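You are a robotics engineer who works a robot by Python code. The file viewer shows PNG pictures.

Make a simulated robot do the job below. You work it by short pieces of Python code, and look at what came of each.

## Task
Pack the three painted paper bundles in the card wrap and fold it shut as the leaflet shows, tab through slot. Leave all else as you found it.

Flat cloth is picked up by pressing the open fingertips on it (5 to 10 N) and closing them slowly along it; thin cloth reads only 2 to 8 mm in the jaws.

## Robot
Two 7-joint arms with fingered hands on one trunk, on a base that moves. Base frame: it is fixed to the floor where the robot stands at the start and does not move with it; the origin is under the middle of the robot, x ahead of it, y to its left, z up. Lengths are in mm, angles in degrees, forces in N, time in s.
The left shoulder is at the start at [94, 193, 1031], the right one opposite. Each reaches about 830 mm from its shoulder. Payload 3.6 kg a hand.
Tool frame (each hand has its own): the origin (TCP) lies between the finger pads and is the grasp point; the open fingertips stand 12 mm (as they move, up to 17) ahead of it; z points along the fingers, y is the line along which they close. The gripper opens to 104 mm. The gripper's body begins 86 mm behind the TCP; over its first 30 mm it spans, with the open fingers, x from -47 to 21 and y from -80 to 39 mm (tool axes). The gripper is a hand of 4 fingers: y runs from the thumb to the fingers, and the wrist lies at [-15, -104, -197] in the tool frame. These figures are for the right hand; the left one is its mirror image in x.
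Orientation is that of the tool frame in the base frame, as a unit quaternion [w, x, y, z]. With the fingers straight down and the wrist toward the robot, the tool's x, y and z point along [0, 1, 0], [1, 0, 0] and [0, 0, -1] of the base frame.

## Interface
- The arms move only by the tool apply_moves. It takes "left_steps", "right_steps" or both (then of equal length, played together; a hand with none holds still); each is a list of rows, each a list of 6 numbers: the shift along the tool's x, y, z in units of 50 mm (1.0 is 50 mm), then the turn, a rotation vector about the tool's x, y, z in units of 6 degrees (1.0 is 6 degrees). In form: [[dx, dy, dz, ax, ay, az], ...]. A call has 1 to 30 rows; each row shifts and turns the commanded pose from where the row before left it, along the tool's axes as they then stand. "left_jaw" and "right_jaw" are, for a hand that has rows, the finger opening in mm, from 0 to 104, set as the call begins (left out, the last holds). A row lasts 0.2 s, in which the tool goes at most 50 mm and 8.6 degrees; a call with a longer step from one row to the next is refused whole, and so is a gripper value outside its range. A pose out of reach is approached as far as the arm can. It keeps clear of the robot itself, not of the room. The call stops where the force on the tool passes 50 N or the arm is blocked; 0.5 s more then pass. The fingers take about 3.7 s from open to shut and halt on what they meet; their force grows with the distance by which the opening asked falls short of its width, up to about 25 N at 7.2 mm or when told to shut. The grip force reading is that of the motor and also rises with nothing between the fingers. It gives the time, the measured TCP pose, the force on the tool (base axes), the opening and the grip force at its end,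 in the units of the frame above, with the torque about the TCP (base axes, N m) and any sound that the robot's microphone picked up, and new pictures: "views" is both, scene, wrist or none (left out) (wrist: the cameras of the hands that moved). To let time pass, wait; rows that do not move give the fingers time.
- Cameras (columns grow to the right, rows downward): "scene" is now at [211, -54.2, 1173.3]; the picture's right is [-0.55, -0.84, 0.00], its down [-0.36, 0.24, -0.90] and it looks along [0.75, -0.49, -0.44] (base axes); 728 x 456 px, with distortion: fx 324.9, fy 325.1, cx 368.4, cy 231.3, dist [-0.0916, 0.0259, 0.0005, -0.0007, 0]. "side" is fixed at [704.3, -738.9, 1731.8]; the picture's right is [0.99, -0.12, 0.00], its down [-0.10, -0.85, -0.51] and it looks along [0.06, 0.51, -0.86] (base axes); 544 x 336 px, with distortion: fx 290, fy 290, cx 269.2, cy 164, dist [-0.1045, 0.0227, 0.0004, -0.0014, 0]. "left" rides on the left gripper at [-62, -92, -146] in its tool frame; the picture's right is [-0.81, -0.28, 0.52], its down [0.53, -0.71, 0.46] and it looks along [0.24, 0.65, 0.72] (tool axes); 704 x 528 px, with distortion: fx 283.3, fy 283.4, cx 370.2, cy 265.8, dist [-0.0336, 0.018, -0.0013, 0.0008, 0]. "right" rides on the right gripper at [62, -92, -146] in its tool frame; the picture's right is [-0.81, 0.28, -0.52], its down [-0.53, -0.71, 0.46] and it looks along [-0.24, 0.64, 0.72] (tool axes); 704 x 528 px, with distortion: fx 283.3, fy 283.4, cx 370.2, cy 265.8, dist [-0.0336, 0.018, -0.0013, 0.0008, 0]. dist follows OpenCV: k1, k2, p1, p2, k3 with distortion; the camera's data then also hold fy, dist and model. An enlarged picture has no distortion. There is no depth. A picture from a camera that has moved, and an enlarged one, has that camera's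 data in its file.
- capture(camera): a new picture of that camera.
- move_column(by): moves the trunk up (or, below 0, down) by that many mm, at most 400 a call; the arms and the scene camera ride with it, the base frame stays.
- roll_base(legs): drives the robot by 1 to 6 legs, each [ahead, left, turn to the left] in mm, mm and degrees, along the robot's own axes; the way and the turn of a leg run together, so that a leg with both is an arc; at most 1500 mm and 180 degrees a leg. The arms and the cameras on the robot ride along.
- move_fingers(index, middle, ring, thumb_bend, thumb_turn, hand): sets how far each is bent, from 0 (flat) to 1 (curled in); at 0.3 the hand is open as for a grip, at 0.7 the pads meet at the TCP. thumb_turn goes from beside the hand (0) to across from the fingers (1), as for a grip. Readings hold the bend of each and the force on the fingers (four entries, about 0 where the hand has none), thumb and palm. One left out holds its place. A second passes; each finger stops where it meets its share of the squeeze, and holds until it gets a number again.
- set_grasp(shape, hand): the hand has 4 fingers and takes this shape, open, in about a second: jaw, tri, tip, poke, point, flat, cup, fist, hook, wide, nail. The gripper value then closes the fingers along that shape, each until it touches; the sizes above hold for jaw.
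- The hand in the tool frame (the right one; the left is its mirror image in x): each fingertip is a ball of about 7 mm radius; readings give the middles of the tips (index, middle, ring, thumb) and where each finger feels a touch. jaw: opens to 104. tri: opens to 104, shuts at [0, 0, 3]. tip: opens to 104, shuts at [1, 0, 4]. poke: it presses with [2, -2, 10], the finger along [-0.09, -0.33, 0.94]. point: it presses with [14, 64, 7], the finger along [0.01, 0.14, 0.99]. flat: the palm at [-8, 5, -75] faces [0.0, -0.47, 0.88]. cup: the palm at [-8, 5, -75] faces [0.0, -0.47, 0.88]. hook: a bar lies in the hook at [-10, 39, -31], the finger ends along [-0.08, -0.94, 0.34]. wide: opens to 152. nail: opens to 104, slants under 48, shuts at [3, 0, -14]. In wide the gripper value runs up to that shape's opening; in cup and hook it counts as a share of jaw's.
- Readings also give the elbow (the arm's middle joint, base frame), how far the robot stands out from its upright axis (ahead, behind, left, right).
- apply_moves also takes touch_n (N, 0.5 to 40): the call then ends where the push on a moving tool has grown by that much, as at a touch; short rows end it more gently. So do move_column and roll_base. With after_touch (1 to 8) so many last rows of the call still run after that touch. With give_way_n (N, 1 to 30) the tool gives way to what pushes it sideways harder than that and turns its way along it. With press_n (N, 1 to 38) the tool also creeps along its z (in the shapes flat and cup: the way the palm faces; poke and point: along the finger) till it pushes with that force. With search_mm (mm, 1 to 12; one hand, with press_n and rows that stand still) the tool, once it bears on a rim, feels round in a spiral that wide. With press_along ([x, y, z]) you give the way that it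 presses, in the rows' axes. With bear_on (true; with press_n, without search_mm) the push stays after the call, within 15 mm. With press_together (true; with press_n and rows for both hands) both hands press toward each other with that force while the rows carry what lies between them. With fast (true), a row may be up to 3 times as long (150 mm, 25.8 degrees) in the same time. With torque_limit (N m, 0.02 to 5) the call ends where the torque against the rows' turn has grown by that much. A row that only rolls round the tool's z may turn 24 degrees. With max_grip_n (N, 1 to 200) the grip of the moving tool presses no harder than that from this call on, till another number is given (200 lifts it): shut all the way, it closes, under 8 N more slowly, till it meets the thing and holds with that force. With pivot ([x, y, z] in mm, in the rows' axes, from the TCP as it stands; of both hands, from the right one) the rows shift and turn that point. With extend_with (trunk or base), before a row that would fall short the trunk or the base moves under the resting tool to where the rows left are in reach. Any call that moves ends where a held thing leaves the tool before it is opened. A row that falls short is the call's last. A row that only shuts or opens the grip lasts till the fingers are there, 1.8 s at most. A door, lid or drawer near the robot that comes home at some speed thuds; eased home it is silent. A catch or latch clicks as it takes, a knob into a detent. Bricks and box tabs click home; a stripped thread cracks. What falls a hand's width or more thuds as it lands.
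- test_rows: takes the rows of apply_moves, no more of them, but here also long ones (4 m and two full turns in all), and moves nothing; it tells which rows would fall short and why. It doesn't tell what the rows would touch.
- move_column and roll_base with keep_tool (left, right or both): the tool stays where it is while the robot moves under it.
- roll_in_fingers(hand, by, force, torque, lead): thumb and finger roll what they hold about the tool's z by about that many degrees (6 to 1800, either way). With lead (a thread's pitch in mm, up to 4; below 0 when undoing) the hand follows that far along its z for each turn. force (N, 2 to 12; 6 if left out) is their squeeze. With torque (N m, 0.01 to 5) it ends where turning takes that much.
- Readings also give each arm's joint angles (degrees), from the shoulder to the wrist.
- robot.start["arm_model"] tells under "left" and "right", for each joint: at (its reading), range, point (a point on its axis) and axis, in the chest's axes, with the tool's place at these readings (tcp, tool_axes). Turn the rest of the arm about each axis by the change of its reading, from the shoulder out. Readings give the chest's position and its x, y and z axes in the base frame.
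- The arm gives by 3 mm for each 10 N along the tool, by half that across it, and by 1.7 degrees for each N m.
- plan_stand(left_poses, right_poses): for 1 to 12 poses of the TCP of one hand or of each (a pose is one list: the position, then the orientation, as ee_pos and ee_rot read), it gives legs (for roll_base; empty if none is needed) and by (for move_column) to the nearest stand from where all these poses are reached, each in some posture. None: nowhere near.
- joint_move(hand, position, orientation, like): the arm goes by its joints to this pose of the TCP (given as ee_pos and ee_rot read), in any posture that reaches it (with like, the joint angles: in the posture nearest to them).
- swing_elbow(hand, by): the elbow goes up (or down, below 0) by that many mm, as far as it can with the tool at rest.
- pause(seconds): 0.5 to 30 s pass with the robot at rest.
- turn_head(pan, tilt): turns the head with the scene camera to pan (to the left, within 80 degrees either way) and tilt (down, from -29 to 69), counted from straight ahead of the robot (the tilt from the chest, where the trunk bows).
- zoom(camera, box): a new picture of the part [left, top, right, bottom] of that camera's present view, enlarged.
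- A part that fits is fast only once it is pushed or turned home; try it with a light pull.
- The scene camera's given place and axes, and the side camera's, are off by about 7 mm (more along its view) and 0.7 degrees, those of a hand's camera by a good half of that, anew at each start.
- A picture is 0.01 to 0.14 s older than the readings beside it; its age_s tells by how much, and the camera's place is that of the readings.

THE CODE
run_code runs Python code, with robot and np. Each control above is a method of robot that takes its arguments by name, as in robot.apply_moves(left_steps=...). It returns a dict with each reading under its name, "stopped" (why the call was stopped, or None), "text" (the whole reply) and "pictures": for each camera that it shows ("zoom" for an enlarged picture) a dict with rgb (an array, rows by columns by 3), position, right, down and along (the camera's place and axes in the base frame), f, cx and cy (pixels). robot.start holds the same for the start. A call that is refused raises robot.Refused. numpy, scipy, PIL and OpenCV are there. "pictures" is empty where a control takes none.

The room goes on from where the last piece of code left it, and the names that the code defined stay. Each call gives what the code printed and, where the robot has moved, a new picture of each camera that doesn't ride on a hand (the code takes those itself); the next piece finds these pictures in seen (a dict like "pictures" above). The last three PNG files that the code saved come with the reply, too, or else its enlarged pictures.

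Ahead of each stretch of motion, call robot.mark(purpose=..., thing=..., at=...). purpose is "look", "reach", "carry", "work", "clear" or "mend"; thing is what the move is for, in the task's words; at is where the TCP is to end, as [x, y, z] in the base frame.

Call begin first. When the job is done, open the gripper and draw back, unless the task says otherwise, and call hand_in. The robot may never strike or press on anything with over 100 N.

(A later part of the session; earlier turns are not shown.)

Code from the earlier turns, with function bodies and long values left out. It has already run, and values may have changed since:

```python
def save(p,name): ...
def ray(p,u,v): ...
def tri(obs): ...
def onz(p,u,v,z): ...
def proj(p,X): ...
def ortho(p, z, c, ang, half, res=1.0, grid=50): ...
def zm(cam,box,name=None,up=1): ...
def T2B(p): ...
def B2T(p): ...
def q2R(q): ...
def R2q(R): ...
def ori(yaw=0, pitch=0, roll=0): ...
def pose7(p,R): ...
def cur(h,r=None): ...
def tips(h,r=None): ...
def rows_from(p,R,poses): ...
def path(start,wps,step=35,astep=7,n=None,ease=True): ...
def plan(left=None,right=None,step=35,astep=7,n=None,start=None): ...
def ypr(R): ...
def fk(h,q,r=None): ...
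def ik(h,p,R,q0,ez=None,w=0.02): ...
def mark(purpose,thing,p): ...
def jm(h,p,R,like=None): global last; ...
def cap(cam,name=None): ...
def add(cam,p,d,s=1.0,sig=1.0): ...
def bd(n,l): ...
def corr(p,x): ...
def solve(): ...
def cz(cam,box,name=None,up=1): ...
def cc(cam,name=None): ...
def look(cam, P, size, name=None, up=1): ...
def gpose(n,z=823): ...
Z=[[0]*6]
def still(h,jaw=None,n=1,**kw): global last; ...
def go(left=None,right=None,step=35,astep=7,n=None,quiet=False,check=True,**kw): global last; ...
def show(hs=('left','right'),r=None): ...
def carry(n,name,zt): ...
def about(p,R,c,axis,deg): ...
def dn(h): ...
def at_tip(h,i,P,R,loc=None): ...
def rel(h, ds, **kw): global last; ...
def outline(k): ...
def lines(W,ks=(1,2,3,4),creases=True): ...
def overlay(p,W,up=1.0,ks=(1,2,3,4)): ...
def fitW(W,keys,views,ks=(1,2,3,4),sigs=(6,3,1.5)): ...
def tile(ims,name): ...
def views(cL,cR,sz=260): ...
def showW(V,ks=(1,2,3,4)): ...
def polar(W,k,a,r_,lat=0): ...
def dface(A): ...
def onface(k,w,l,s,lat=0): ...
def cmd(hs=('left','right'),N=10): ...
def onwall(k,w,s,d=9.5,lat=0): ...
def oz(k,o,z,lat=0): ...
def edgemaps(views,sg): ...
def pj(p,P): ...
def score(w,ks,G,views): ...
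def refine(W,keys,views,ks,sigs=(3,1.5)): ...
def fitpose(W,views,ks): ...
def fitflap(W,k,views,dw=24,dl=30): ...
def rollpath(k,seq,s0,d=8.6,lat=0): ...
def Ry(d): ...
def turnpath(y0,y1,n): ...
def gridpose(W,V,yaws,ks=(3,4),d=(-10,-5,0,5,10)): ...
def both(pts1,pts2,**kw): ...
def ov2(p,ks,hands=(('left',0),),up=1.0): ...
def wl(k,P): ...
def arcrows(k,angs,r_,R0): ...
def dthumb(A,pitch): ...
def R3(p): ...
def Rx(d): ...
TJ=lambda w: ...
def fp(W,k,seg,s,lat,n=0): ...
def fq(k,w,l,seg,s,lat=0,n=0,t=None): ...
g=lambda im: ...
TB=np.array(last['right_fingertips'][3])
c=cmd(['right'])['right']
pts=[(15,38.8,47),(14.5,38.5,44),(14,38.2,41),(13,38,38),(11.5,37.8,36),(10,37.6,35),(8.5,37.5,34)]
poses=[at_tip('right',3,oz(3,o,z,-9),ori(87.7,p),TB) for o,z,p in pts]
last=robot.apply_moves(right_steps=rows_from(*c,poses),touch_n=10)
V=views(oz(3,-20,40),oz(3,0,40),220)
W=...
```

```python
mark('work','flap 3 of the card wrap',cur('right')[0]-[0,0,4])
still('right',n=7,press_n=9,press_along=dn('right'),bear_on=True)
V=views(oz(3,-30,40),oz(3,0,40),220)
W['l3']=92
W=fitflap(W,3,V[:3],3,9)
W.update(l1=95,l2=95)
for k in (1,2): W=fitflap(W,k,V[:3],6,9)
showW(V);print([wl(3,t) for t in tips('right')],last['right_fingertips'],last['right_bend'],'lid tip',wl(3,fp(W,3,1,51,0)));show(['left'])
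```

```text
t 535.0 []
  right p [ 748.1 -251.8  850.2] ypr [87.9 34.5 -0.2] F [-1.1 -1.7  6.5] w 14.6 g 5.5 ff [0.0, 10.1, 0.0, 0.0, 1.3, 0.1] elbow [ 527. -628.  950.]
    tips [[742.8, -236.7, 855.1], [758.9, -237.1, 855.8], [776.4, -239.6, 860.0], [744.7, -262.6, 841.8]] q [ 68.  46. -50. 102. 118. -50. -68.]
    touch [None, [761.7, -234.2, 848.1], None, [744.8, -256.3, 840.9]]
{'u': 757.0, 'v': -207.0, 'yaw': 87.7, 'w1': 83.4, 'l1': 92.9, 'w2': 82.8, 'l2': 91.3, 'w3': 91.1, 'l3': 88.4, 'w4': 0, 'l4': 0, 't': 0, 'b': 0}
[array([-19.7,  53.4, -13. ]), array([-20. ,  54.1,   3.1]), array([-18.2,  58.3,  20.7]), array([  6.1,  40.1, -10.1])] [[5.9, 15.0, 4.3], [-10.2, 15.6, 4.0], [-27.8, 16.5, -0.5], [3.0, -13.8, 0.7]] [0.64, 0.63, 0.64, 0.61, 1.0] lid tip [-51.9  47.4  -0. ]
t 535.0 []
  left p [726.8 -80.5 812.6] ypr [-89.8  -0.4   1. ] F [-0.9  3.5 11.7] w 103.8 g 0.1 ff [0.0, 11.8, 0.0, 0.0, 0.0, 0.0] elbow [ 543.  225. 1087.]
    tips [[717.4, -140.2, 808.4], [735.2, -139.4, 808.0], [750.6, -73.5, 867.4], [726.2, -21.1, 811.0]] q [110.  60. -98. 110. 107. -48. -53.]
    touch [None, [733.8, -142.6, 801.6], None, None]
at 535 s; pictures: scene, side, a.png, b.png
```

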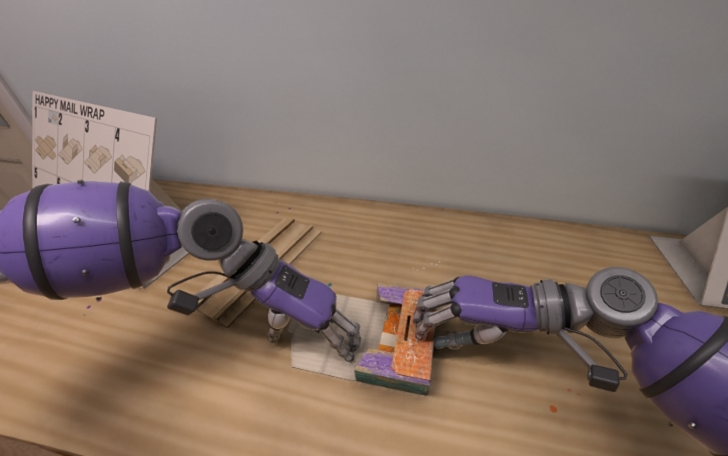

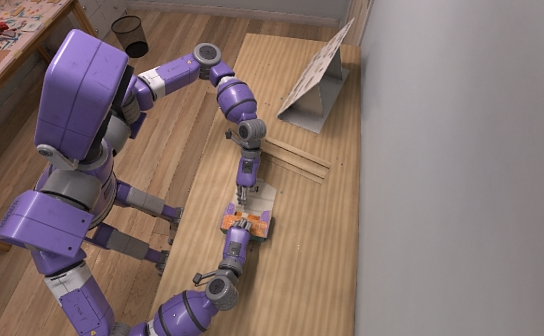

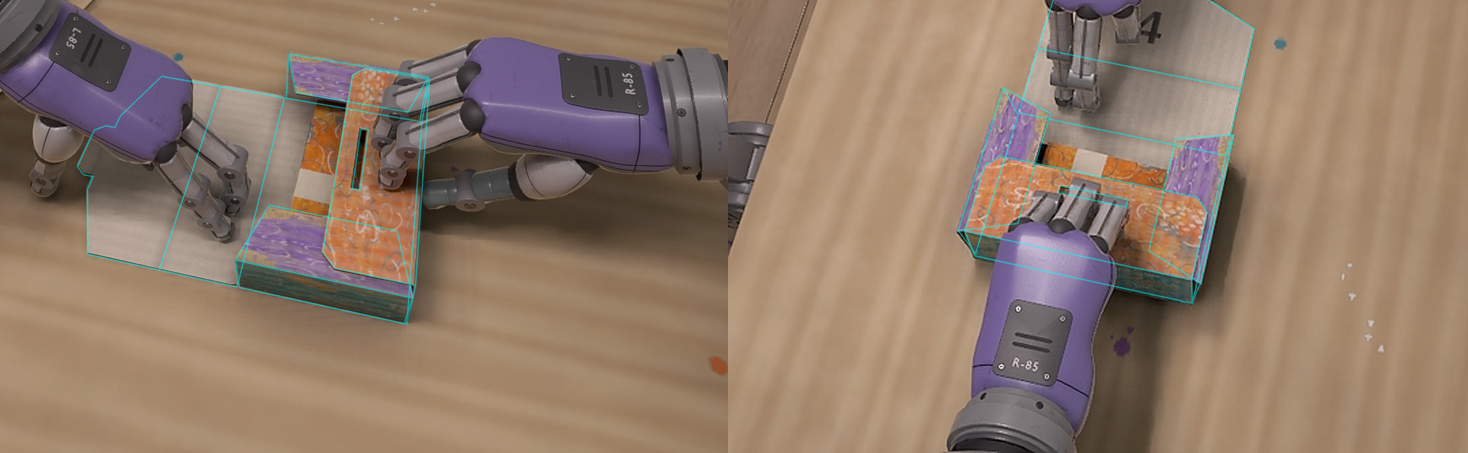

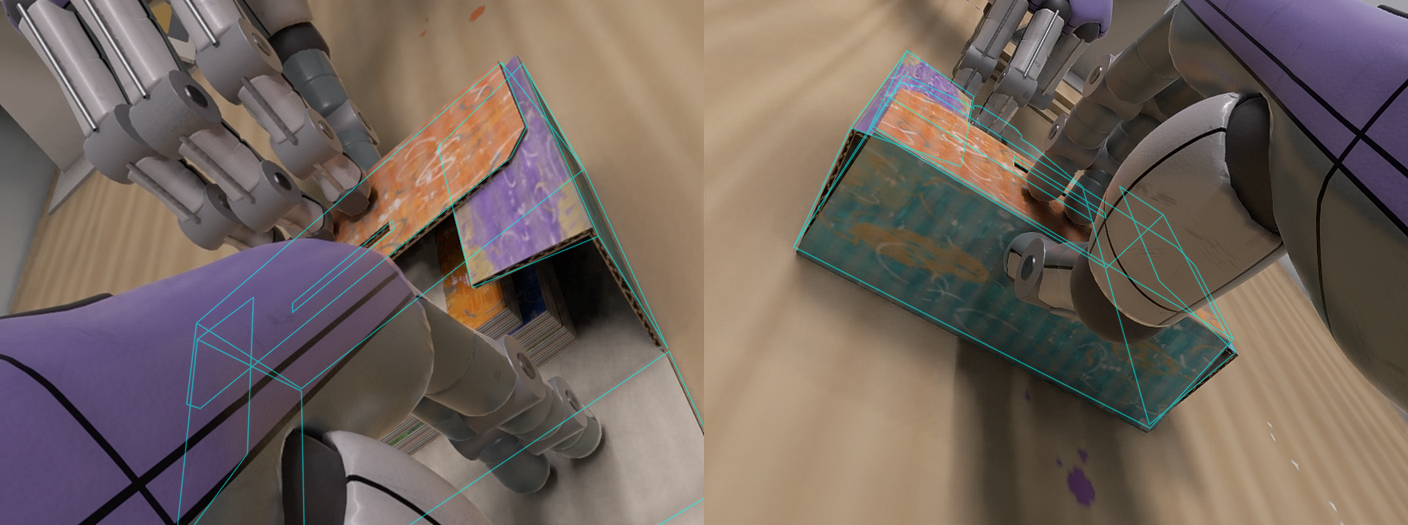

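```python
RL4=ori(-84,4);locL=np.array([-1.2,-29.6,-14.9])
tgt=at_tip('left',3,oz(4,138,32,0),RL4,locL)
mark('reach','tab of the card wrap',tgt[0])
c=cmd(['left'])['left']
last=robot.apply_moves(left_steps=rows_from(*c,[(c[0]+[0,0,6],c[1]),(c[0]+[3,4,16],c[1]),(c[0]+[9,10,20],c[1])]));show()
last=robot.set_grasp(shape='nail',hand='left')
go(left=[tgt],n=10,left_jaw=44,max_grip_n=25);show(['right'])
V=views(oz(4,110,5),oz(3,0,40),160)
W=refine(W,['u','v','yaw'],V[:2],(1,2,3,4),(3,))
showW(V);print([wl(4,t) for t in tips('left')],last['left_fingertips'],last['left_bend'])
```

```text
t 536.1 []
  left p [735.7 -70.5 829.1] ypr [-89.8  -1.5   0.8] F [0.2 0.2 0. ] w 103.8 g 0.1 ff [0.1, 0.0, 0.0, 0.0, 0.0, 0.1] elbow [ 543.  226. 1097.]
    tips [[726.3, -130.1, 823.8], [744.1, -129.2, 823.3], [759.7, -64.5, 883.9], [735.0, -11.0, 828.7]] q [112.  61. -97. 109. 109. -52. -53.]
  right p [ 748.5 -252.7  847.6] ypr [87.8 34.2 -0. ] F [-1.  -2.3  5.3] w 14.0 g 3.1 ff [3.3, 1.7, 0.0, 0.0, 1.2, 0.0] elbow [ 527. -628.  950.]
    tips [[742.8, -236.8, 853.0], [759.2, -237.3, 854.4], [776.8, -240.4, 857.3], [743.4, -263.6, 839.6]] q [ 68.  46. -50. 102. 118. -50. -68.]
    touch [[740.3, -232.4, 847.7], [759.7, -235.2, 847.9], None, [745.0, -255.2, 839.3]]
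t 539.3 []
  left p [767.  -48.3 821.3] ypr [-83.7   3.7  -0.2] F [0.4 0.1 0.6] w 43.9 g 0.1 ff [0.0, 0.1, 0.0, 0.0, 0.1, 0.1] elbow [ 539.  225. 1082.]
    tips [[769.2, -76.6, 837.7], [775.3, -40.1, 867.8], [790.8, -34.9, 876.3], [761.9, -16.8, 834.8]] q [108.  61. -93. 100. 117. -51. -61.]
t 539.3 []
  right p [ 748.2 -252.4  849. ] ypr [88.  34.3 -0.2] F [-2.6 -0.9  7.9] w 12.7 g 4.8 ff [0.0, 8.9, 0.0, 0.0, 0.5, 0.1] elbow [ 528. -624.  952.]
    tips [[744.3, -237.4, 853.8], [761.0, -238.1, 853.9], [776.4, -240.1, 858.8], [743.1, -263.3, 840.9]] q [ 68.  46. -50. 102. 118. -50. -68.]
    touch [None, [762.7, -234.7, 846.5], None, [744.0, -256.0, 841.7]]
{'u': 757.2, 'v': -206.5, 'yaw': 87.6, 'w1': 83.4, 'l1': 92.9, 'w2': 82.8, 'l2': 91.3, 'w3': 91.1, 'l3': 88.4, 'w4': 0, 'l4': 0, 't': 0, 'b': 0}
[array([80.3, 36. , -6.6]), array([117. ,  66.1, -11.1]), array([122.8,  74.6, -26.4]), array([139.7,  33.1,   3.3])] [[-0.9, 29.4, -14.5], [9.0, -4.2, -46.9], [24.9, -7.1, -55.7], [-1.7, -30.9, -15.5]] [0.62, 0.93, 0.95, 0.4, 1.0]
at 539 s; pictures: scene, side, a.png, b.png
```

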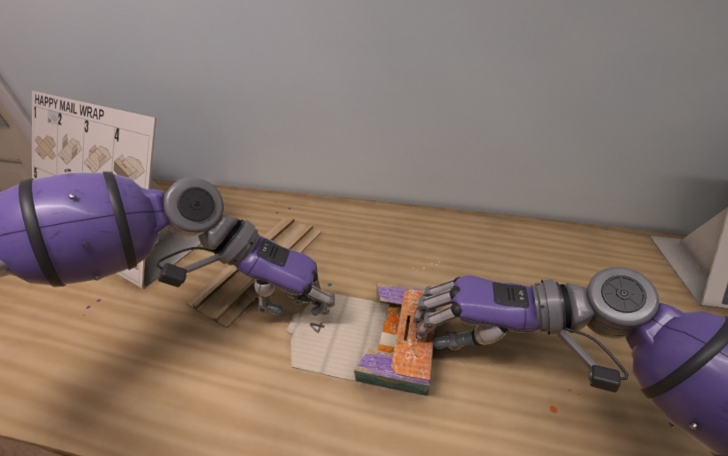

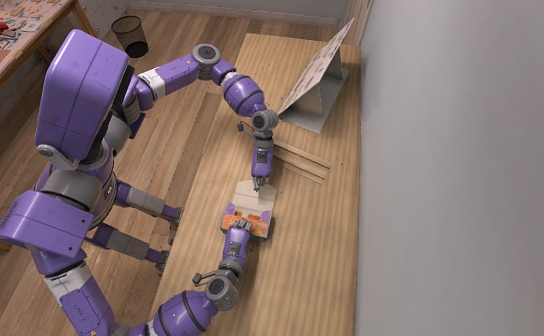

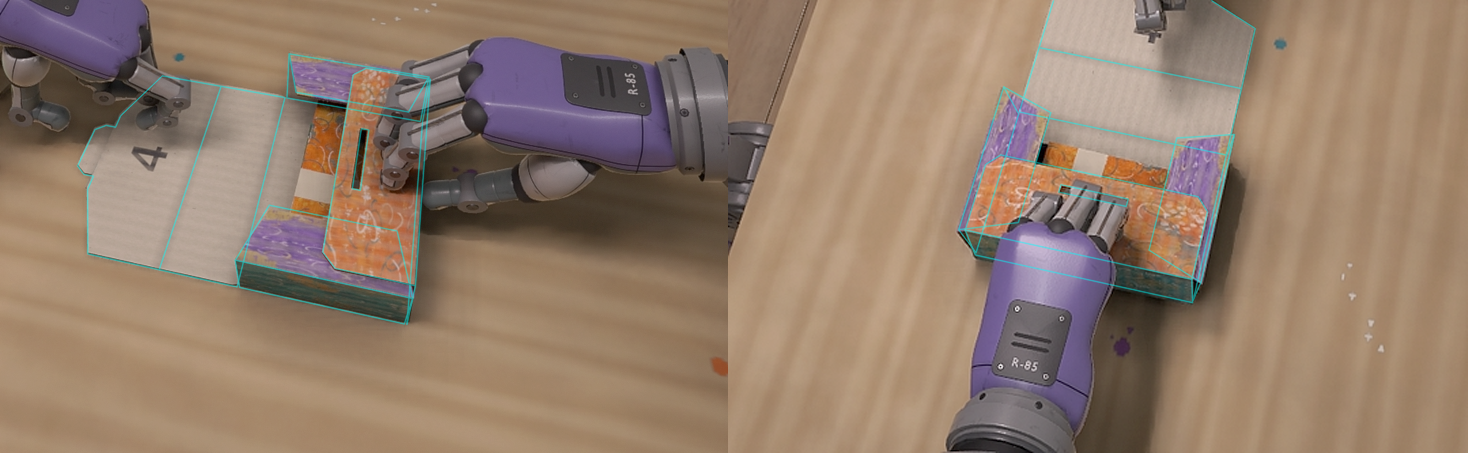

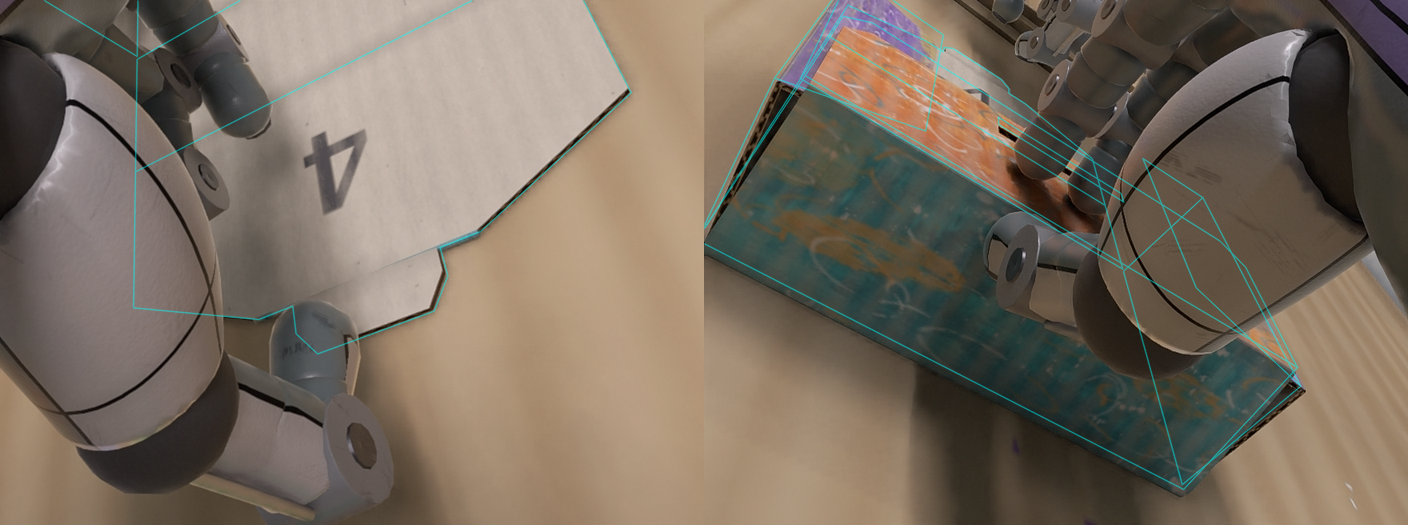

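```python
locL=np.array(last['left_fingertips'][3])
TL=lambda o,z,pitch=4,lat=0,yaw=-84: at_tip('left',3,oz(4,o,z,lat),ori(yaw,pitch),locL)
def thumbcmd():
    c=cmd(['left'])['left'];return c,wl(4,c[0]+c[1]@locL)
mark('reach','tab of the card wrap',TL(130,7)[0])
go(left=[TL(137,9)],n=4,quiet=True)
R=RL4;inw=oz(4,-1,0)-oz(4,0,0)
row=lambda d:[float(x) for x in R.T@np.array(d,float)/50]+[0,0,0]
last=robot.apply_moves(left_steps=Z*5+[row(inw*1.3)]*6+Z*2,press_n=1.5,press_along=dn('left'));show()
c,T=thumbcmd();print('cmd',T,'meas',wl(4,tips('left')[3]),last['left_fingertips'])
A=look('scene',oz(4,120,8),90);B=look('left',oz(4,122,3),80)
tile([overlay(A,W,1,(4,)),overlay(B,W,1,(4,))],'a.png')
```

```text
t 543.4 []
  left p [769.1 -58.2 795.8] ypr [-83.8   4.   -0.1] F [-0.1  3.6  2.6] w 43.5 g 0.0 ff [0.0, 0.1, 0.0, 0.0, 5.8, 0.0] elbow [ 547.  218. 1072.]
    tips [[771.2, -86.4, 812.3], [777.3, -49.8, 842.3], [792.7, -44.6, 850.8], [764.6, -26.4, 808.1]] q [105.  59. -94.  98. 116. -47. -62.]
    touch [None, None, None, [761.6, -31.3, 801.3]]
  right p [ 748.3 -252.2  849. ] ypr [87.9 34.4 -0.4] F [-1.7 -1.3  8.4] w 12.7 g 4.7 ff [0.0, 8.9, 0.0, 0.0, 0.7, 0.0] elbow [ 523. -627.  949.]
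    tips [[744.5, -237.3, 853.8], [761.2, -238.0, 853.9], [776.6, -240.0, 858.9], [743.2, -263.1, 840.9]] q [ 68.  46. -50. 102. 118. -50. -68.]
    touch [None, [763.1, -234.0, 845.2], None, [744.2, -255.2, 840.8]]
cmd [128.8   6.9   0.2] meas [130.3   6.4   0.2] [[-0.9, 29.4, -14.5], [9.0, -4.2, -46.9], [24.9, -7.1, -55.7], [-1.1, -31.2, -14.5]]
at 543 s; pictures: scene, side, a.png
```

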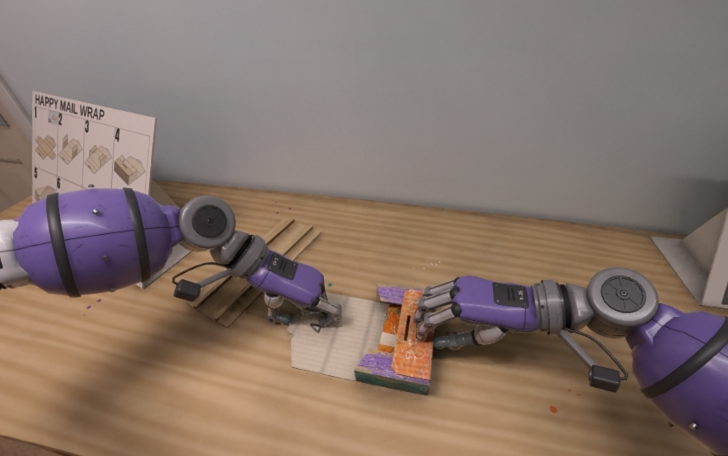

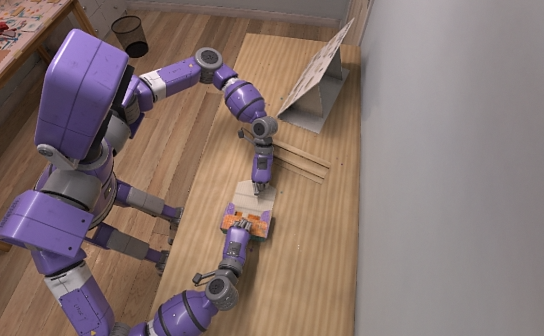

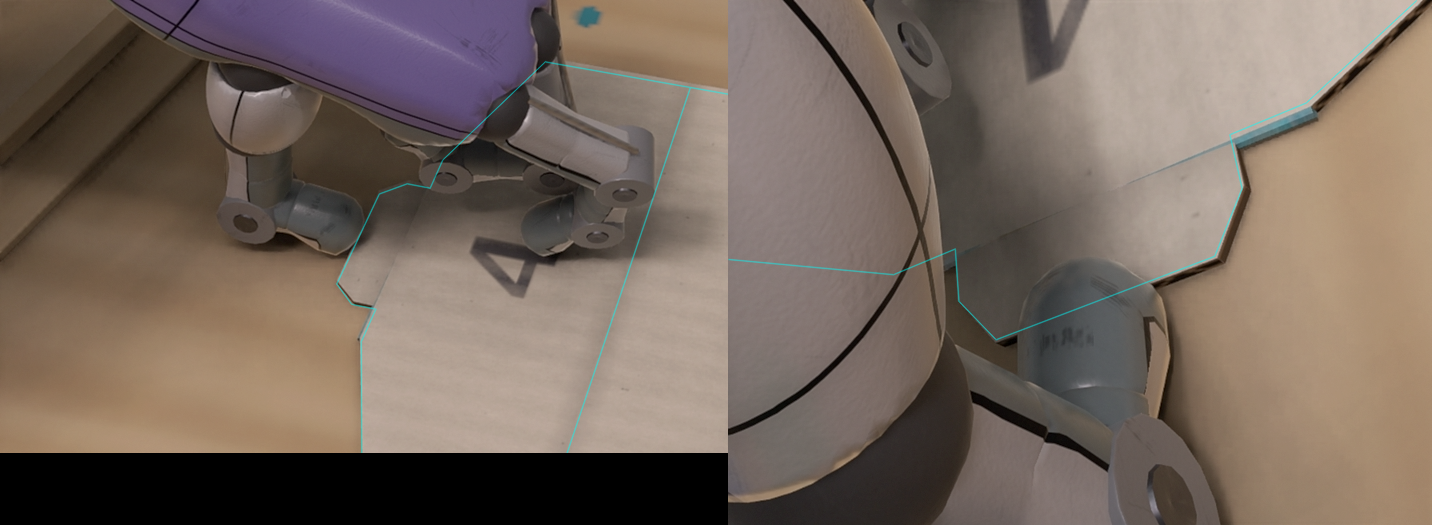

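```python
poses=[TL(117.5+10.8*np.cos(np.radians(t)),8.2+10.8*np.sin(np.radians(t))) for t in (6,14,22,30,38,46,54,62,70)]
mark('work','tab of the card wrap',poses[-1][0])
last=robot.apply_moves(left_steps=rows_from(*c,poses));show()
c,T=thumbcmd();print('cmd',T,'meas',wl(4,tips('left')[3]),last['left_fingertips'])
def tabpics(P=None):
    P=oz(4,112,10) if P is None else P
    A=look('scene',P,110);B=look('left',P,110);C=look('side',P,150);D=look('right',P,150)
    tile([overlay(A,W,1,(4,)),overlay(B,W,1,(4,))],'a.png');tile([C['rgb'],D['rgb']],'b.png');return [A,C,B,D]
V=tabpics()
```

```text
t 545.7 []
  left p [769.7 -63.5 806.8] ypr [-84.    3.9   0. ] F [1.1 8.1 0.2] w 43.9 g 0.1 ff [0.1, 0.0, 0.0, 0.0, 6.1, 0.0] elbow [ 548.  217. 1076.]
    tips [[771.8, -91.8, 823.3], [777.9, -55.2, 853.3], [793.3, -50.1, 861.9], [766.0, -32.1, 819.7]] q [106.  59. -94.  99. 115. -48. -60.]
    touch [None, None, None, [767.8, -38.7, 812.4]]
  right p [ 748.8 -254.8  849. ] ypr [87.7 33.9  0.1] F [-0.6 -8.3  8.4] w 13.5 g 5.8 ff [3.3, 1.5, 0.0, 0.0, 7.4, 0.0] elbow [ 526. -625.  951.]
    tips [[742.9, -239.3, 852.9], [759.5, -239.2, 856.0], [777.1, -242.5, 858.6], [743.2, -265.6, 842.9]] q [ 68.  46. -50. 102. 118. -50. -68.]
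    touch [[740.8, -235.7, 847.3], [760.2, -237.5, 848.1], None, [742.9, -260.3, 841.3]]
cmd [120.4  18.6  -0.1] meas [124.6  18.   -1.5] [[-0.9, 29.4, -14.5], [9.0, -4.2, -46.9], [24.9, -7.1, -55.7], [-0.4, -30.7, -15.0]]
at 546 s; pictures: scene, side, a.png, b.png
```

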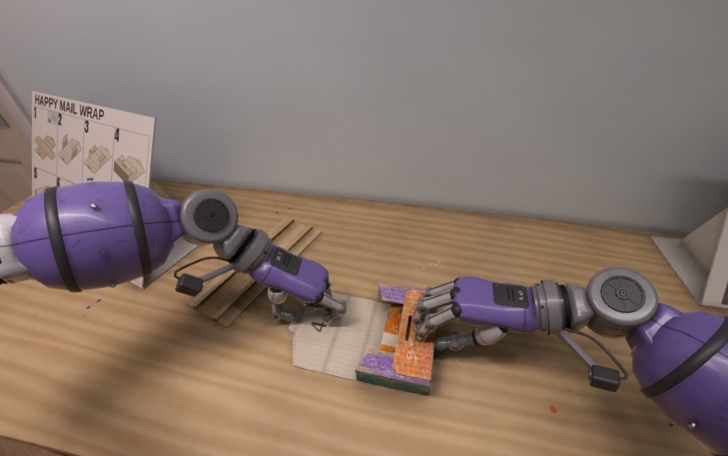

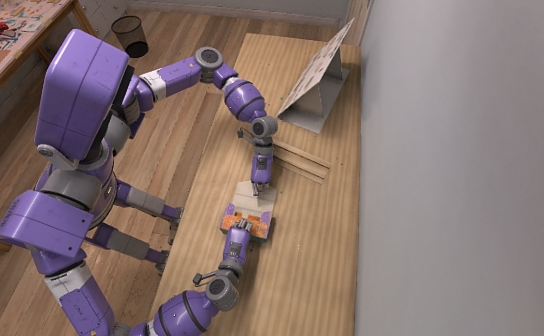

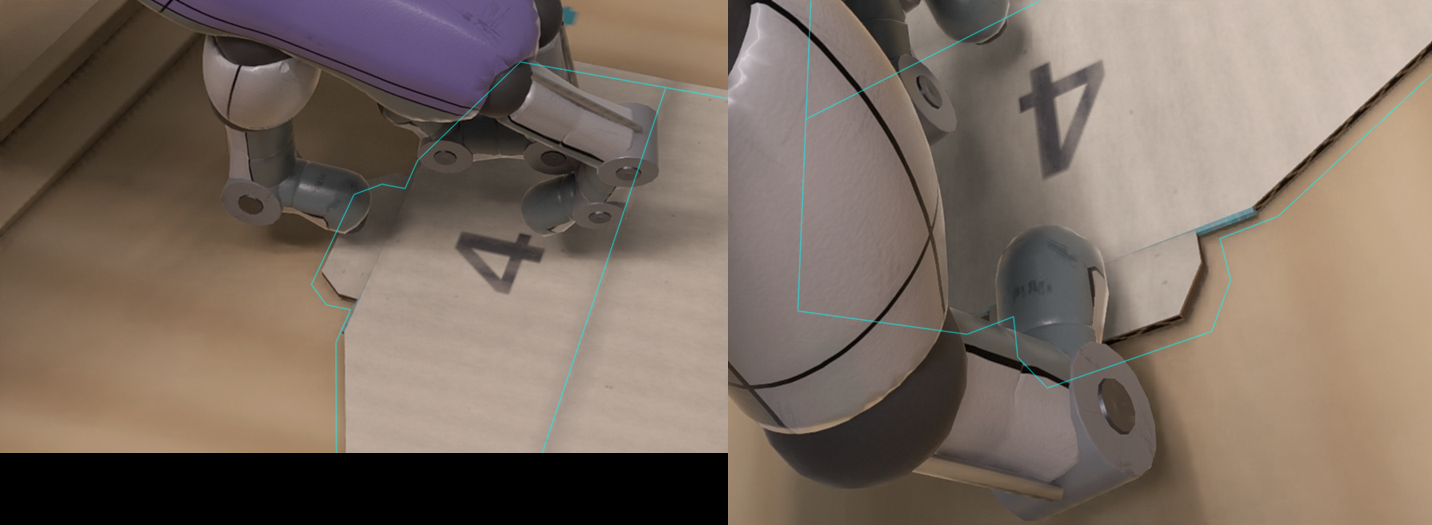

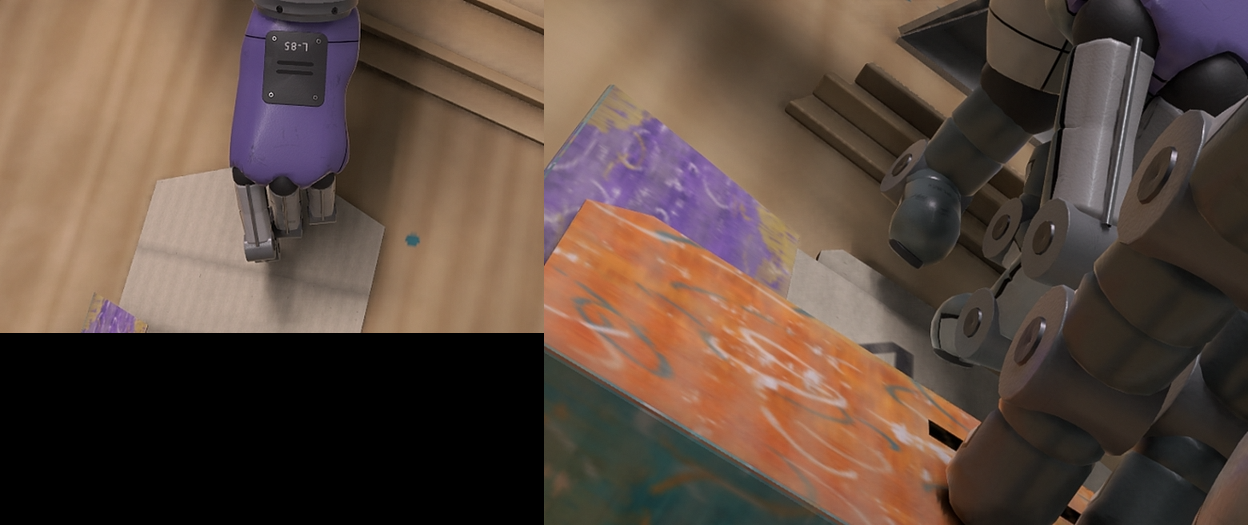

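```python
last=robot.pause(seconds=0.5);show()
V=views(oz(4,100,5),oz(4,115,10),160)
W=refine(W,['u','v','yaw'],V[:2],(1,2,4),(3,))
W=refine(W,['w3','l3'],V[:2],(3,),(3,))
showW(V);print([wl(4,t) for t in tips('left')])
tile([overlay(look('scene',oz(4,115,8),60),W,1,(4,)),overlay(look('right',oz(4,120,8),60),W,1,(4,))],'c.png')
```

```text
t 546.3 []
  left p [767.6 -66.8 807.3] ypr [-83.8   3.9  -0.1] F [-0.1 -0.3  0.1] w 43.9 g 0.0 ff [0.1, 0.0, 0.0, 0.0, 0.0, 0.0] elbow [ 547.  216. 1077.]
    tips [[769.7, -95.1, 823.8], [775.8, -58.5, 853.8], [791.3, -53.3, 862.3], [763.8, -35.4, 820.2]] q [106.  59. -94. 100. 115. -48. -60.]
  right p [ 749.  -251.2  850.1] ypr [88.1 34.5 -0.4] F [-2.6 -3.  11.2] w 13.8 g 8.2 ff [0.0, 12.4, 0.1, 0.0, 2.4, 0.0] elbow [ 525. -626.  952.]
    tips [[743.6, -237.1, 854.5], [762.0, -236.5, 854.0], [777.2, -238.9, 860.0], [744.5, -262.6, 842.4]] q [ 68.  46. -50. 102. 118. -50. -69.]
    touch [None, [762.8, -233.8, 847.1], None, [745.3, -256.1, 841.4]]
{'u': 757.5, 'v': -208.7, 'yaw': 86.7, 'w1': 83.4, 'l1': 92.9, 'w2': 82.8, 'l2': 91.3, 'w3': 91.9, 'l3': 90.3, 'w4': 0, 'l4': 0, 't': 0, 'b': 0}
[array([64.1, 22.1, -5.7]), array([101. ,  52.1,  -9.6]), array([107.1,  60.6, -24.8]), array([123.4,  18.5,   3.7])]
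at 546 s; pictures: scene, side, a.png, b.png, c.png
```

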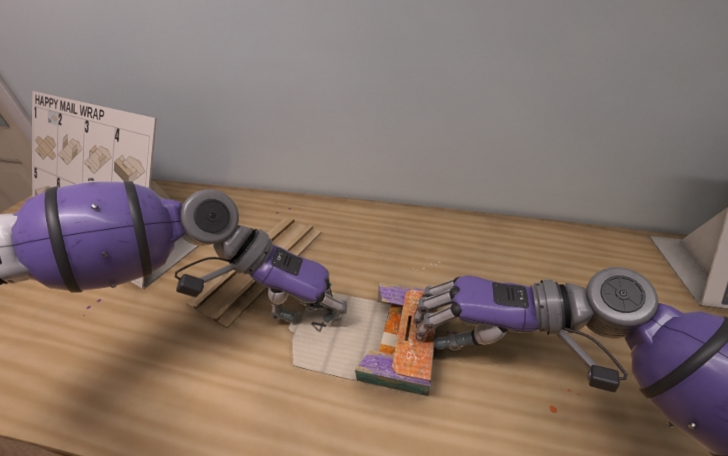

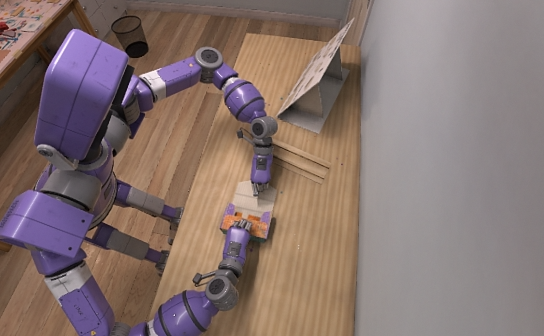

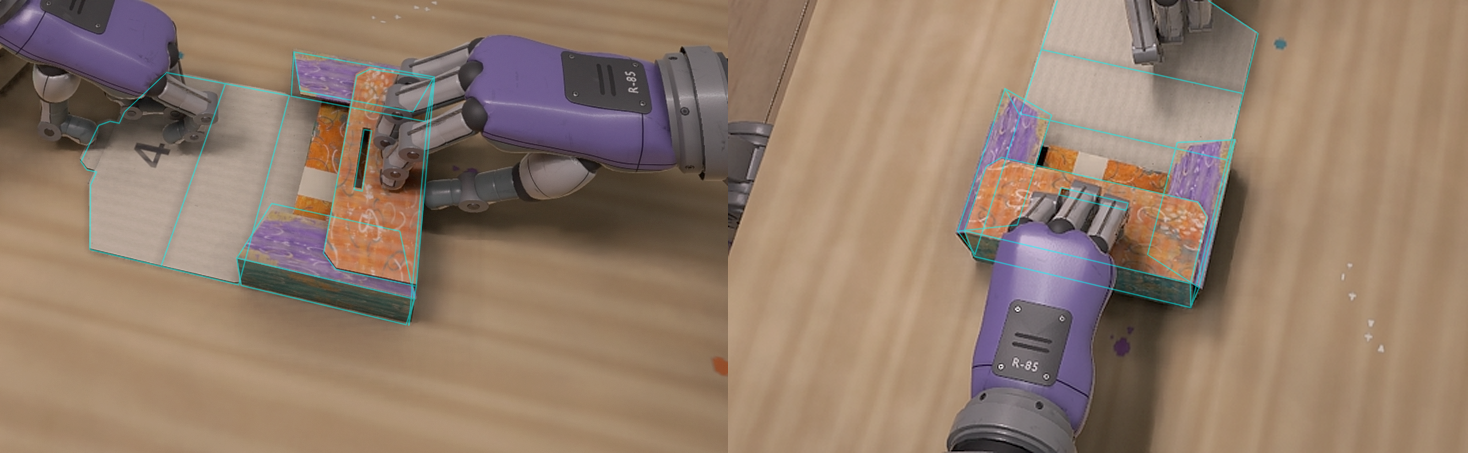

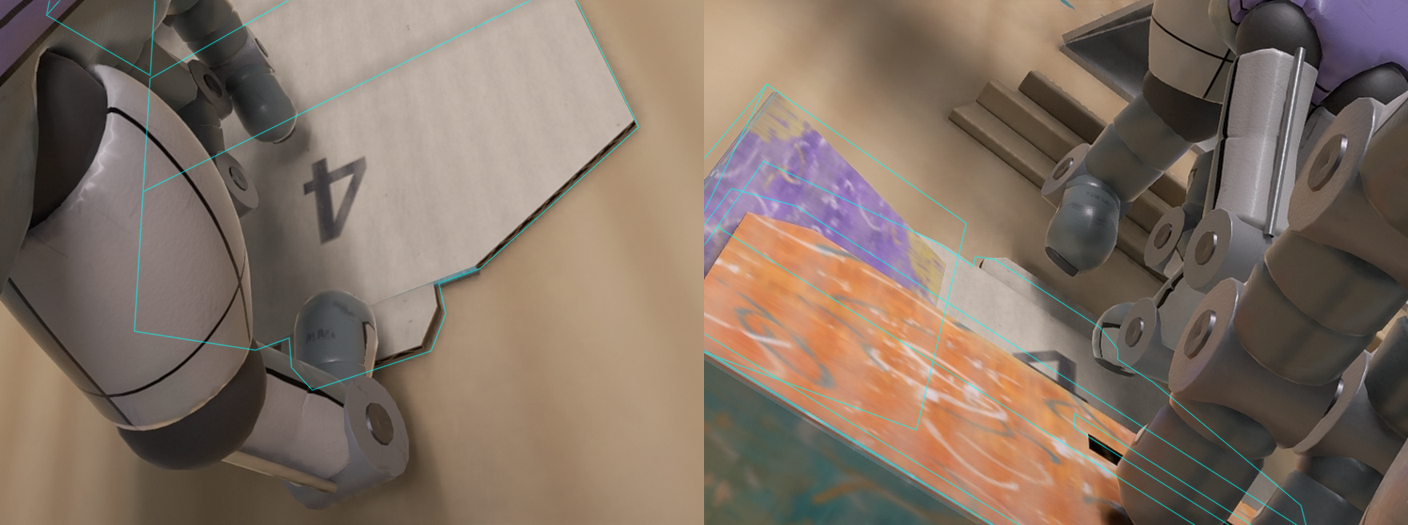

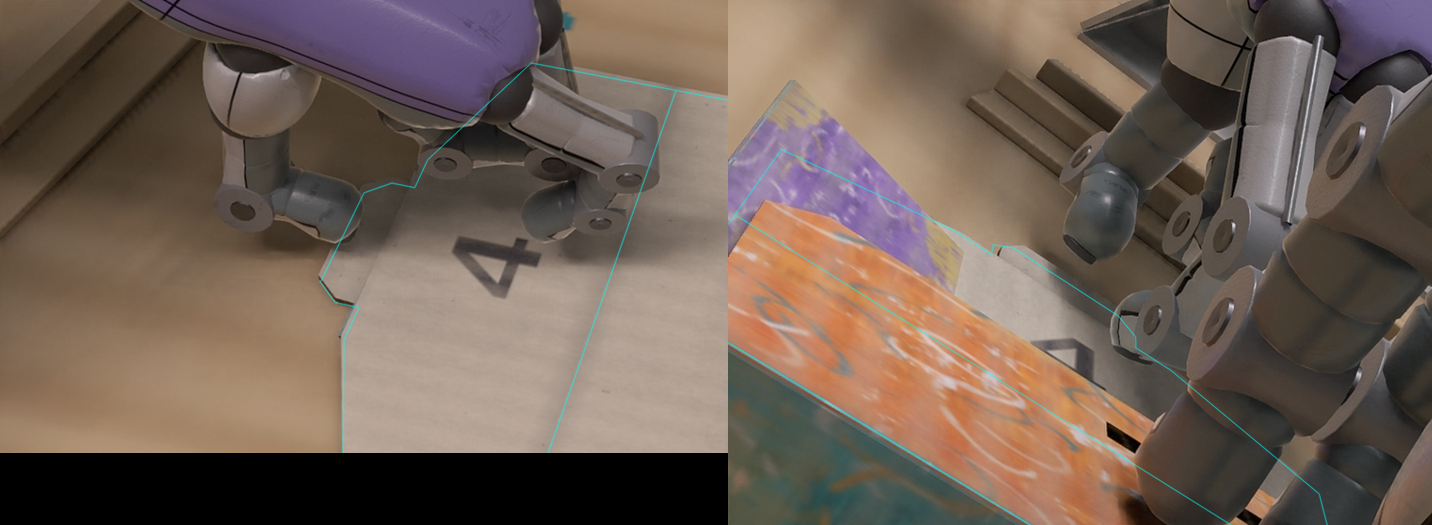

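```python
from scipy.optimize import fsolve
tau=lambda a: 120*a if a<0.33 else 40+44*(a-0.33)
def chain(zt,F0,x0,psi=20):
    d=np.array([-np.cos(np.radians(psi)),-np.sin(np.radians(psi))]);e=np.array([d[1],-d[0]])
    def pts(x):
        A=np.cumsum(x[:3]);P=[np.zeros(2)]
        for L,a in zip((48.5,63.5,13.5),A): P.append(P[-1]+L*np.array([np.cos(a),np.sin(a)]))
        return P
    def f(x):
        P=pts(x);F=F0*d+x[3]*e
        return [(P[3]-P[i])[0]*F[1]-(P[3]-P[i])[1]*F[0]-tau(x[i]) for i in range(3)]+[P[3][1]-zt]
    x=fsolve(f,x0);F=F0*d+x[3]*e
    return x,pts(x)[3],np.degrees(sum(x[:3])-np.arctan2(-F[1],-F[0]))
x=np.zeros(4);LP=[]
for zt in (2,5,9,14,19,24,29,34,39,44,48,52,56,60):
    x,P,dl=chain(zt,2.6,x);LP.append(P);print(P.round(1),np.degrees(x[:3]).round(),round(dl))
mark('mend','tab of the card wrap',TL(130,7)[0])
go(left=[TL(134,16),TL(137,9.3)],n=4,quiet=True)
R=RL4;inw=oz(4,-1,0)-oz(4,0,0)
last=robot.apply_moves(left_steps=Z*3+[row(inw*1.3)]*6+Z*2,press_n=1.5,press_along=dn('left'));show()
c,T=thumbcmd();print('cmd',T,'meas',wl(4,tips('left')[3]),last['left_fingertips'])
```

```text
[125.5   2. ] [0. 1. 0.] 1
[125.4   5. ] [1. 2. 0.] 2
[125.1   9. ] [2. 4. 1.] 3
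[124.6  14. ] [3. 6. 1.] 4
[123.8  19. ] [4. 8. 2.] 6
[122.7  24. ] [ 5. 10.  2.] 7
[121.4  29. ] [ 6. 12.  3.] 9
[119.9  34. ] [ 7. 14.  3.] 11
[118.  39.] [ 8. 16.  4.] 12
[115.9  44. ] [10. 18.  4.] 14
[113.8  48. ] [10. 20.  4.] 16
[107.6  52. ] [ 3. 35.  6.] 20
[97.1 56. ] [-4. 54.  7.] 25
code98:12: RuntimeWarning: The iteration is not making good progress, as measured by the 
 improvement from the last ten iterations.
  x=fsolve(f,x0);F=F0*d+x[3]*e
[77.  59.2] [-14.  79.   9.] 31
t 550.2 []
  left p [773.  -59.  795.3] ypr [-84.    3.9   0.1] F [-0.1  4.7  2.5] w 43.8 g 0.0 ff [0.0, 0.1, 0.0, 0.0, 6.5, 0.0] elbow [ 548.  217. 1070.]
    tips [[775.0, -87.3, 811.8], [781.0, -50.8, 841.8], [796.5, -45.6, 850.4], [769.0, -27.4, 807.6]] q [104.  58. -93.  97. 116. -48. -62.]
    touch [None, None, None, [769.6, -33.2, 803.2]]
  right p [ 749.6 -251.8  850.4] ypr [87.8 34.3 -0.3] F [-0.1 -4.4  9. ] w 14.2 g 5.0 ff [0.0, 9.5, 0.1, 0.0, 1.1, 0.1] elbow [ 528. -626.  952.]
    tips [[744.1, -235.6, 856.3], [760.9, -238.2, 854.4], [777.8, -239.6, 860.3], [743.7, -262.4, 843.2]] q [ 68.  46. -50. 102. 118. -50. -68.]
    touch [None, [761.3, -235.1, 847.0], None, [744.4, -255.4, 842.7]]
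cmd [129.2   6.8  -0.3] meas [131.7   5.9  -1. ] [[-0.9, 29.4, -14.5], [9.0, -4.2, -46.9], [24.9, -7.1, -55.7], [-0.6, -31.0, -14.4]]
at 550 s; pictures: scene, side
```

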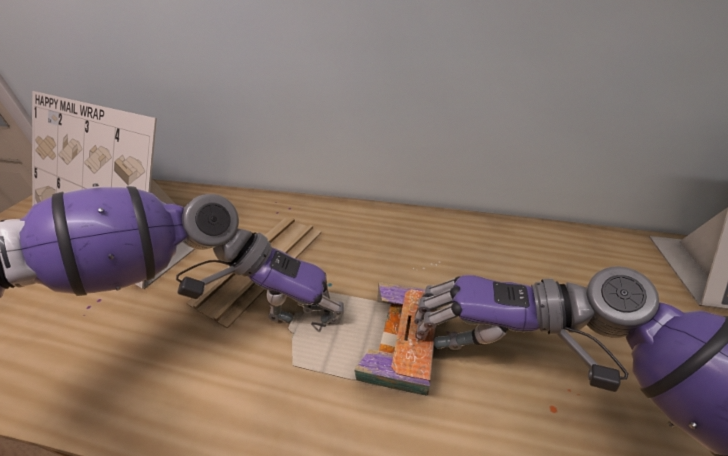

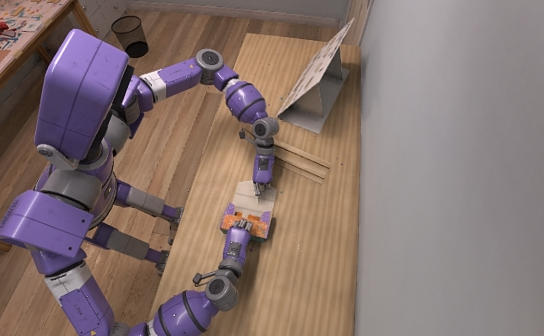

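```python
pts=[p for p in LP[:11]]+[np.array(p) for p in ((111,51.5),(107.5,54.5),(104,57),(101,59.3))]
poses=[TL(p[0]+4.3,p[1]+7.8) for p in pts]
mark('work','flap 4 of the card wrap',poses[-1][0])
pa=lambda psi,R:[float(x) for x in R.T@(inw*np.cos(np.radians(psi))-np.array([0,0,1.])*np.sin(np.radians(psi)))]
last=robot.apply_moves(left_steps=rows_from(*c,poses),press_n=2.8,press_along=pa(22,RL4));show()
V=views(oz(4,90,45),oz(4,90,45),170)
c,T=thumbcmd();print('cmd',T,'meas',wl(4,tips('left')[3]),last['left_fingertips'])
W.update(w4=5,l4=25,t=3);W=fitflap(W,4,V[:3],6,27)
showW(V)
```

```text
t 553.7 []
  left p [770.9 -80.7 857. ] ypr [-84.    3.8   0. ] F [ 0.5  1.6 -0.1] w 44.4 g 0.1 ff [0.0, 0.1, 0.0, 0.0, 3.0, 0.0] elbow [ 556.  215. 1090.]
    tips [[773.0, -109.0, 873.4], [779.1, -72.5, 903.5], [794.5, -67.4, 912.1], [767.3, -49.7, 869.9]] q [110.  58. -90. 103. 114. -52. -52.]
    touch [None, None, None, [762.7, -55.7, 864.8]]
  right p [ 749.6 -251.8  850.4] ypr [87.8 34.5 -0.3] F [-0.9 -3.5  8.3] w 14.2 g 5.4 ff [0.1, 9.5, 0.1, 0.1, 0.8, 0.0] elbow [ 528. -626.  952.]
    tips [[744.1, -235.7, 856.3], [761.0, -238.3, 854.4], [777.9, -239.7, 860.3], [743.8, -262.4, 843.2]] q [ 68.  46. -50. 102. 118. -50. -68.]
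    touch [None, [759.9, -235.7, 847.5], None, [743.8, -255.3, 843.9]]
cmd [107.9  68.5  -0.1] meas [109.3  68.2  -0.6] [[-0.9, 29.4, -14.5], [9.0, -4.2, -46.9], [24.9, -7.1, -55.7], [-0.3, -30.3, -14.9]]
{'u': 757.5, 'v': -208.7, 'yaw': 86.7, 'w1': 83.4, 'l1': 92.9, 'w2': 82.8, 'l2': 91.3, 'w3': 91.9, 'l3': 90.3, 'w4': 19.1, 'l4': 14.9, 't': 3, 'b': 0}
at 554 s; pictures: scene, side, a.png, b.png
```

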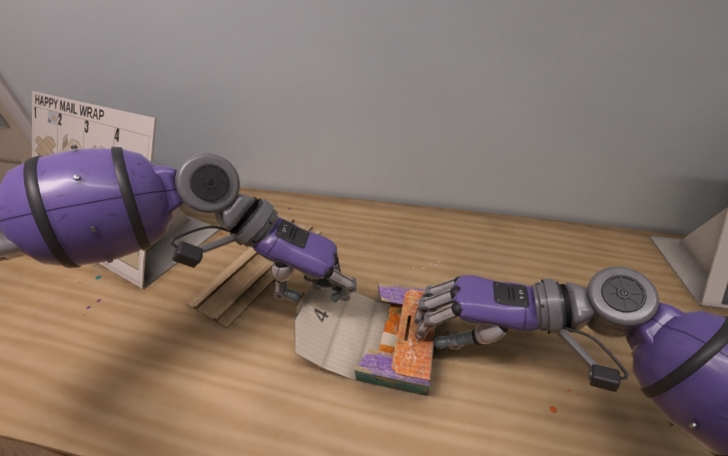

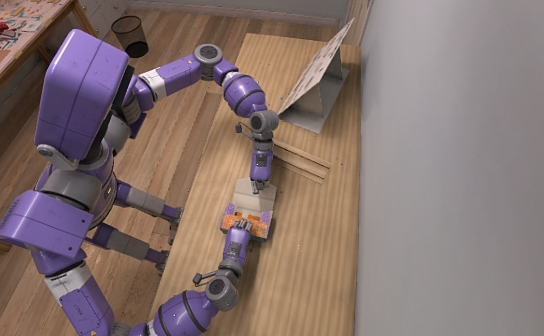

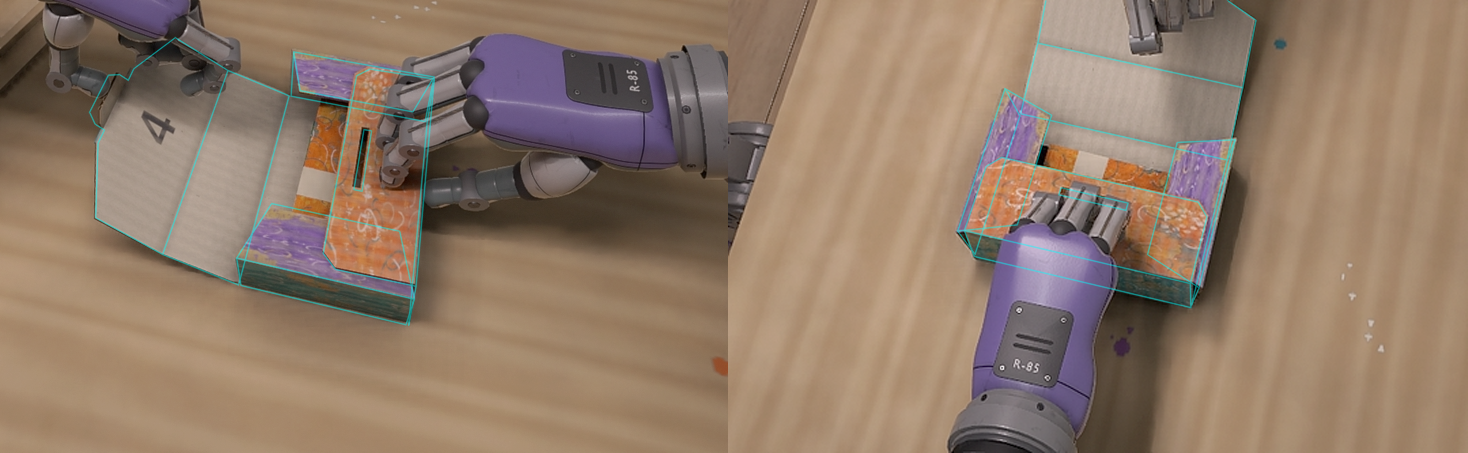

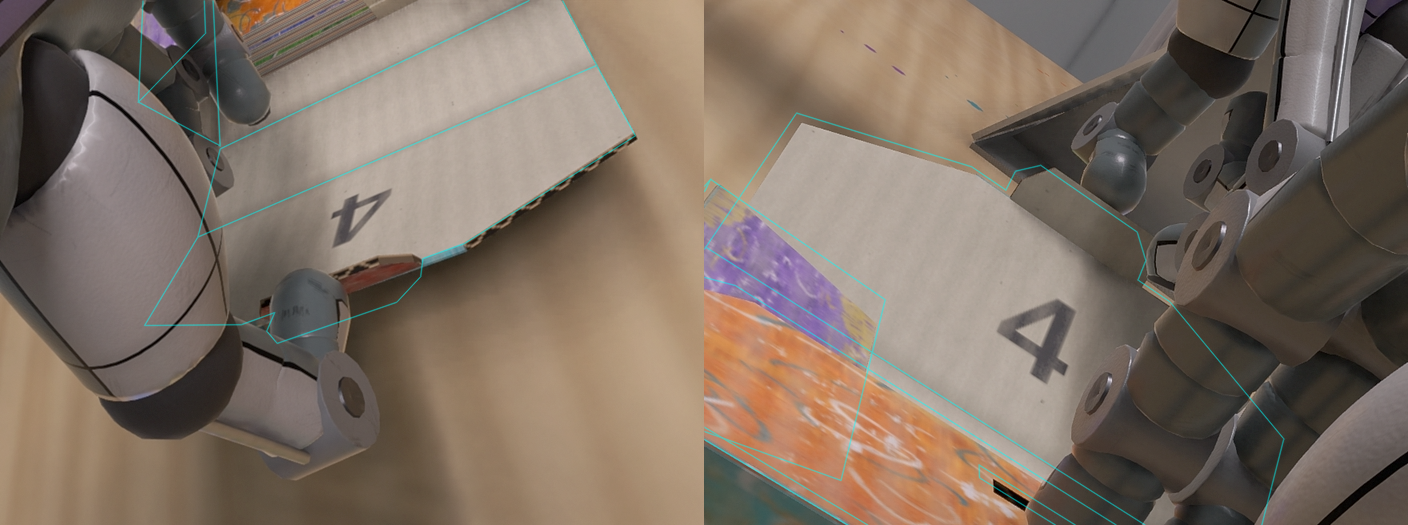

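```python
last=robot.pause(seconds=0.5);show(['left'])
P=oz(4,98,55)
V=[look('scene',P,130),look('side',P,200),look('left',P,130),look('right',P,130)]
G=edgemaps([V[0],V[2]],3)
best=max((score({**W,'w4':w,'l4':l,'t':t},(4,),G,[V[0],V[2]]),w,l,t) for w in range(13,25,2) for l in range(9,24,2) for t in range(35,80,7));print(best)
W=refine({**W,'w4':best[1],'l4':best[2],'t':best[3]},['w4','l4','t'],[V[0],V[2]],(4,),(3,))
print(W);tile([overlay(V[0],W,1,(4,)),overlay(V[2],W,1,(4,))],'a.png')
print('crease',wl(4,fp(W,4,2,0,0)),'tip',wl(4,fp(W,4,2,13.5,0)),'thumb',wl(4,tips('left')[3]))
tile([look('scene',P,60)['rgb'],look('right',P,60)['rgb']],'b.png')
```

```text
t 554.2 []
  left p [770.7 -81.1 857.2] ypr [-84.    4.   -0.1] F [0.2 2.  0.6] w 44.0 g 0.0 ff [0.0, 0.0, 0.0, 0.0, 2.6, 0.1] elbow [ 556.  215. 1090.]
    tips [[772.8, -109.3, 873.7], [778.9, -72.7, 903.7], [794.4, -67.5, 912.2], [767.1, -50.0, 869.9]] q [110.  58. -90. 103. 114. -52. -52.]
    touch [None, None, None, [761.9, -56.3, 864.8]]
(np.float64(38.638241449703514), 21, 11, 56)
{'u': 757.5, 'v': -208.7, 'yaw': 86.7, 'w1': 83.4, 'l1': 92.9, 'w2': 82.8, 'l2': 91.3, 'w3': 91.9, 'l3': 90.3, 'w4': 21.4, 'l4': 11.2, 't': 53.3, 'b': 0}
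crease [98.7 51.9  0. ] tip [99.6 65.4  0. ] thumb [109.   68.2  -0.5]
at 554 s; pictures: scene, side, a.png, b.png
```

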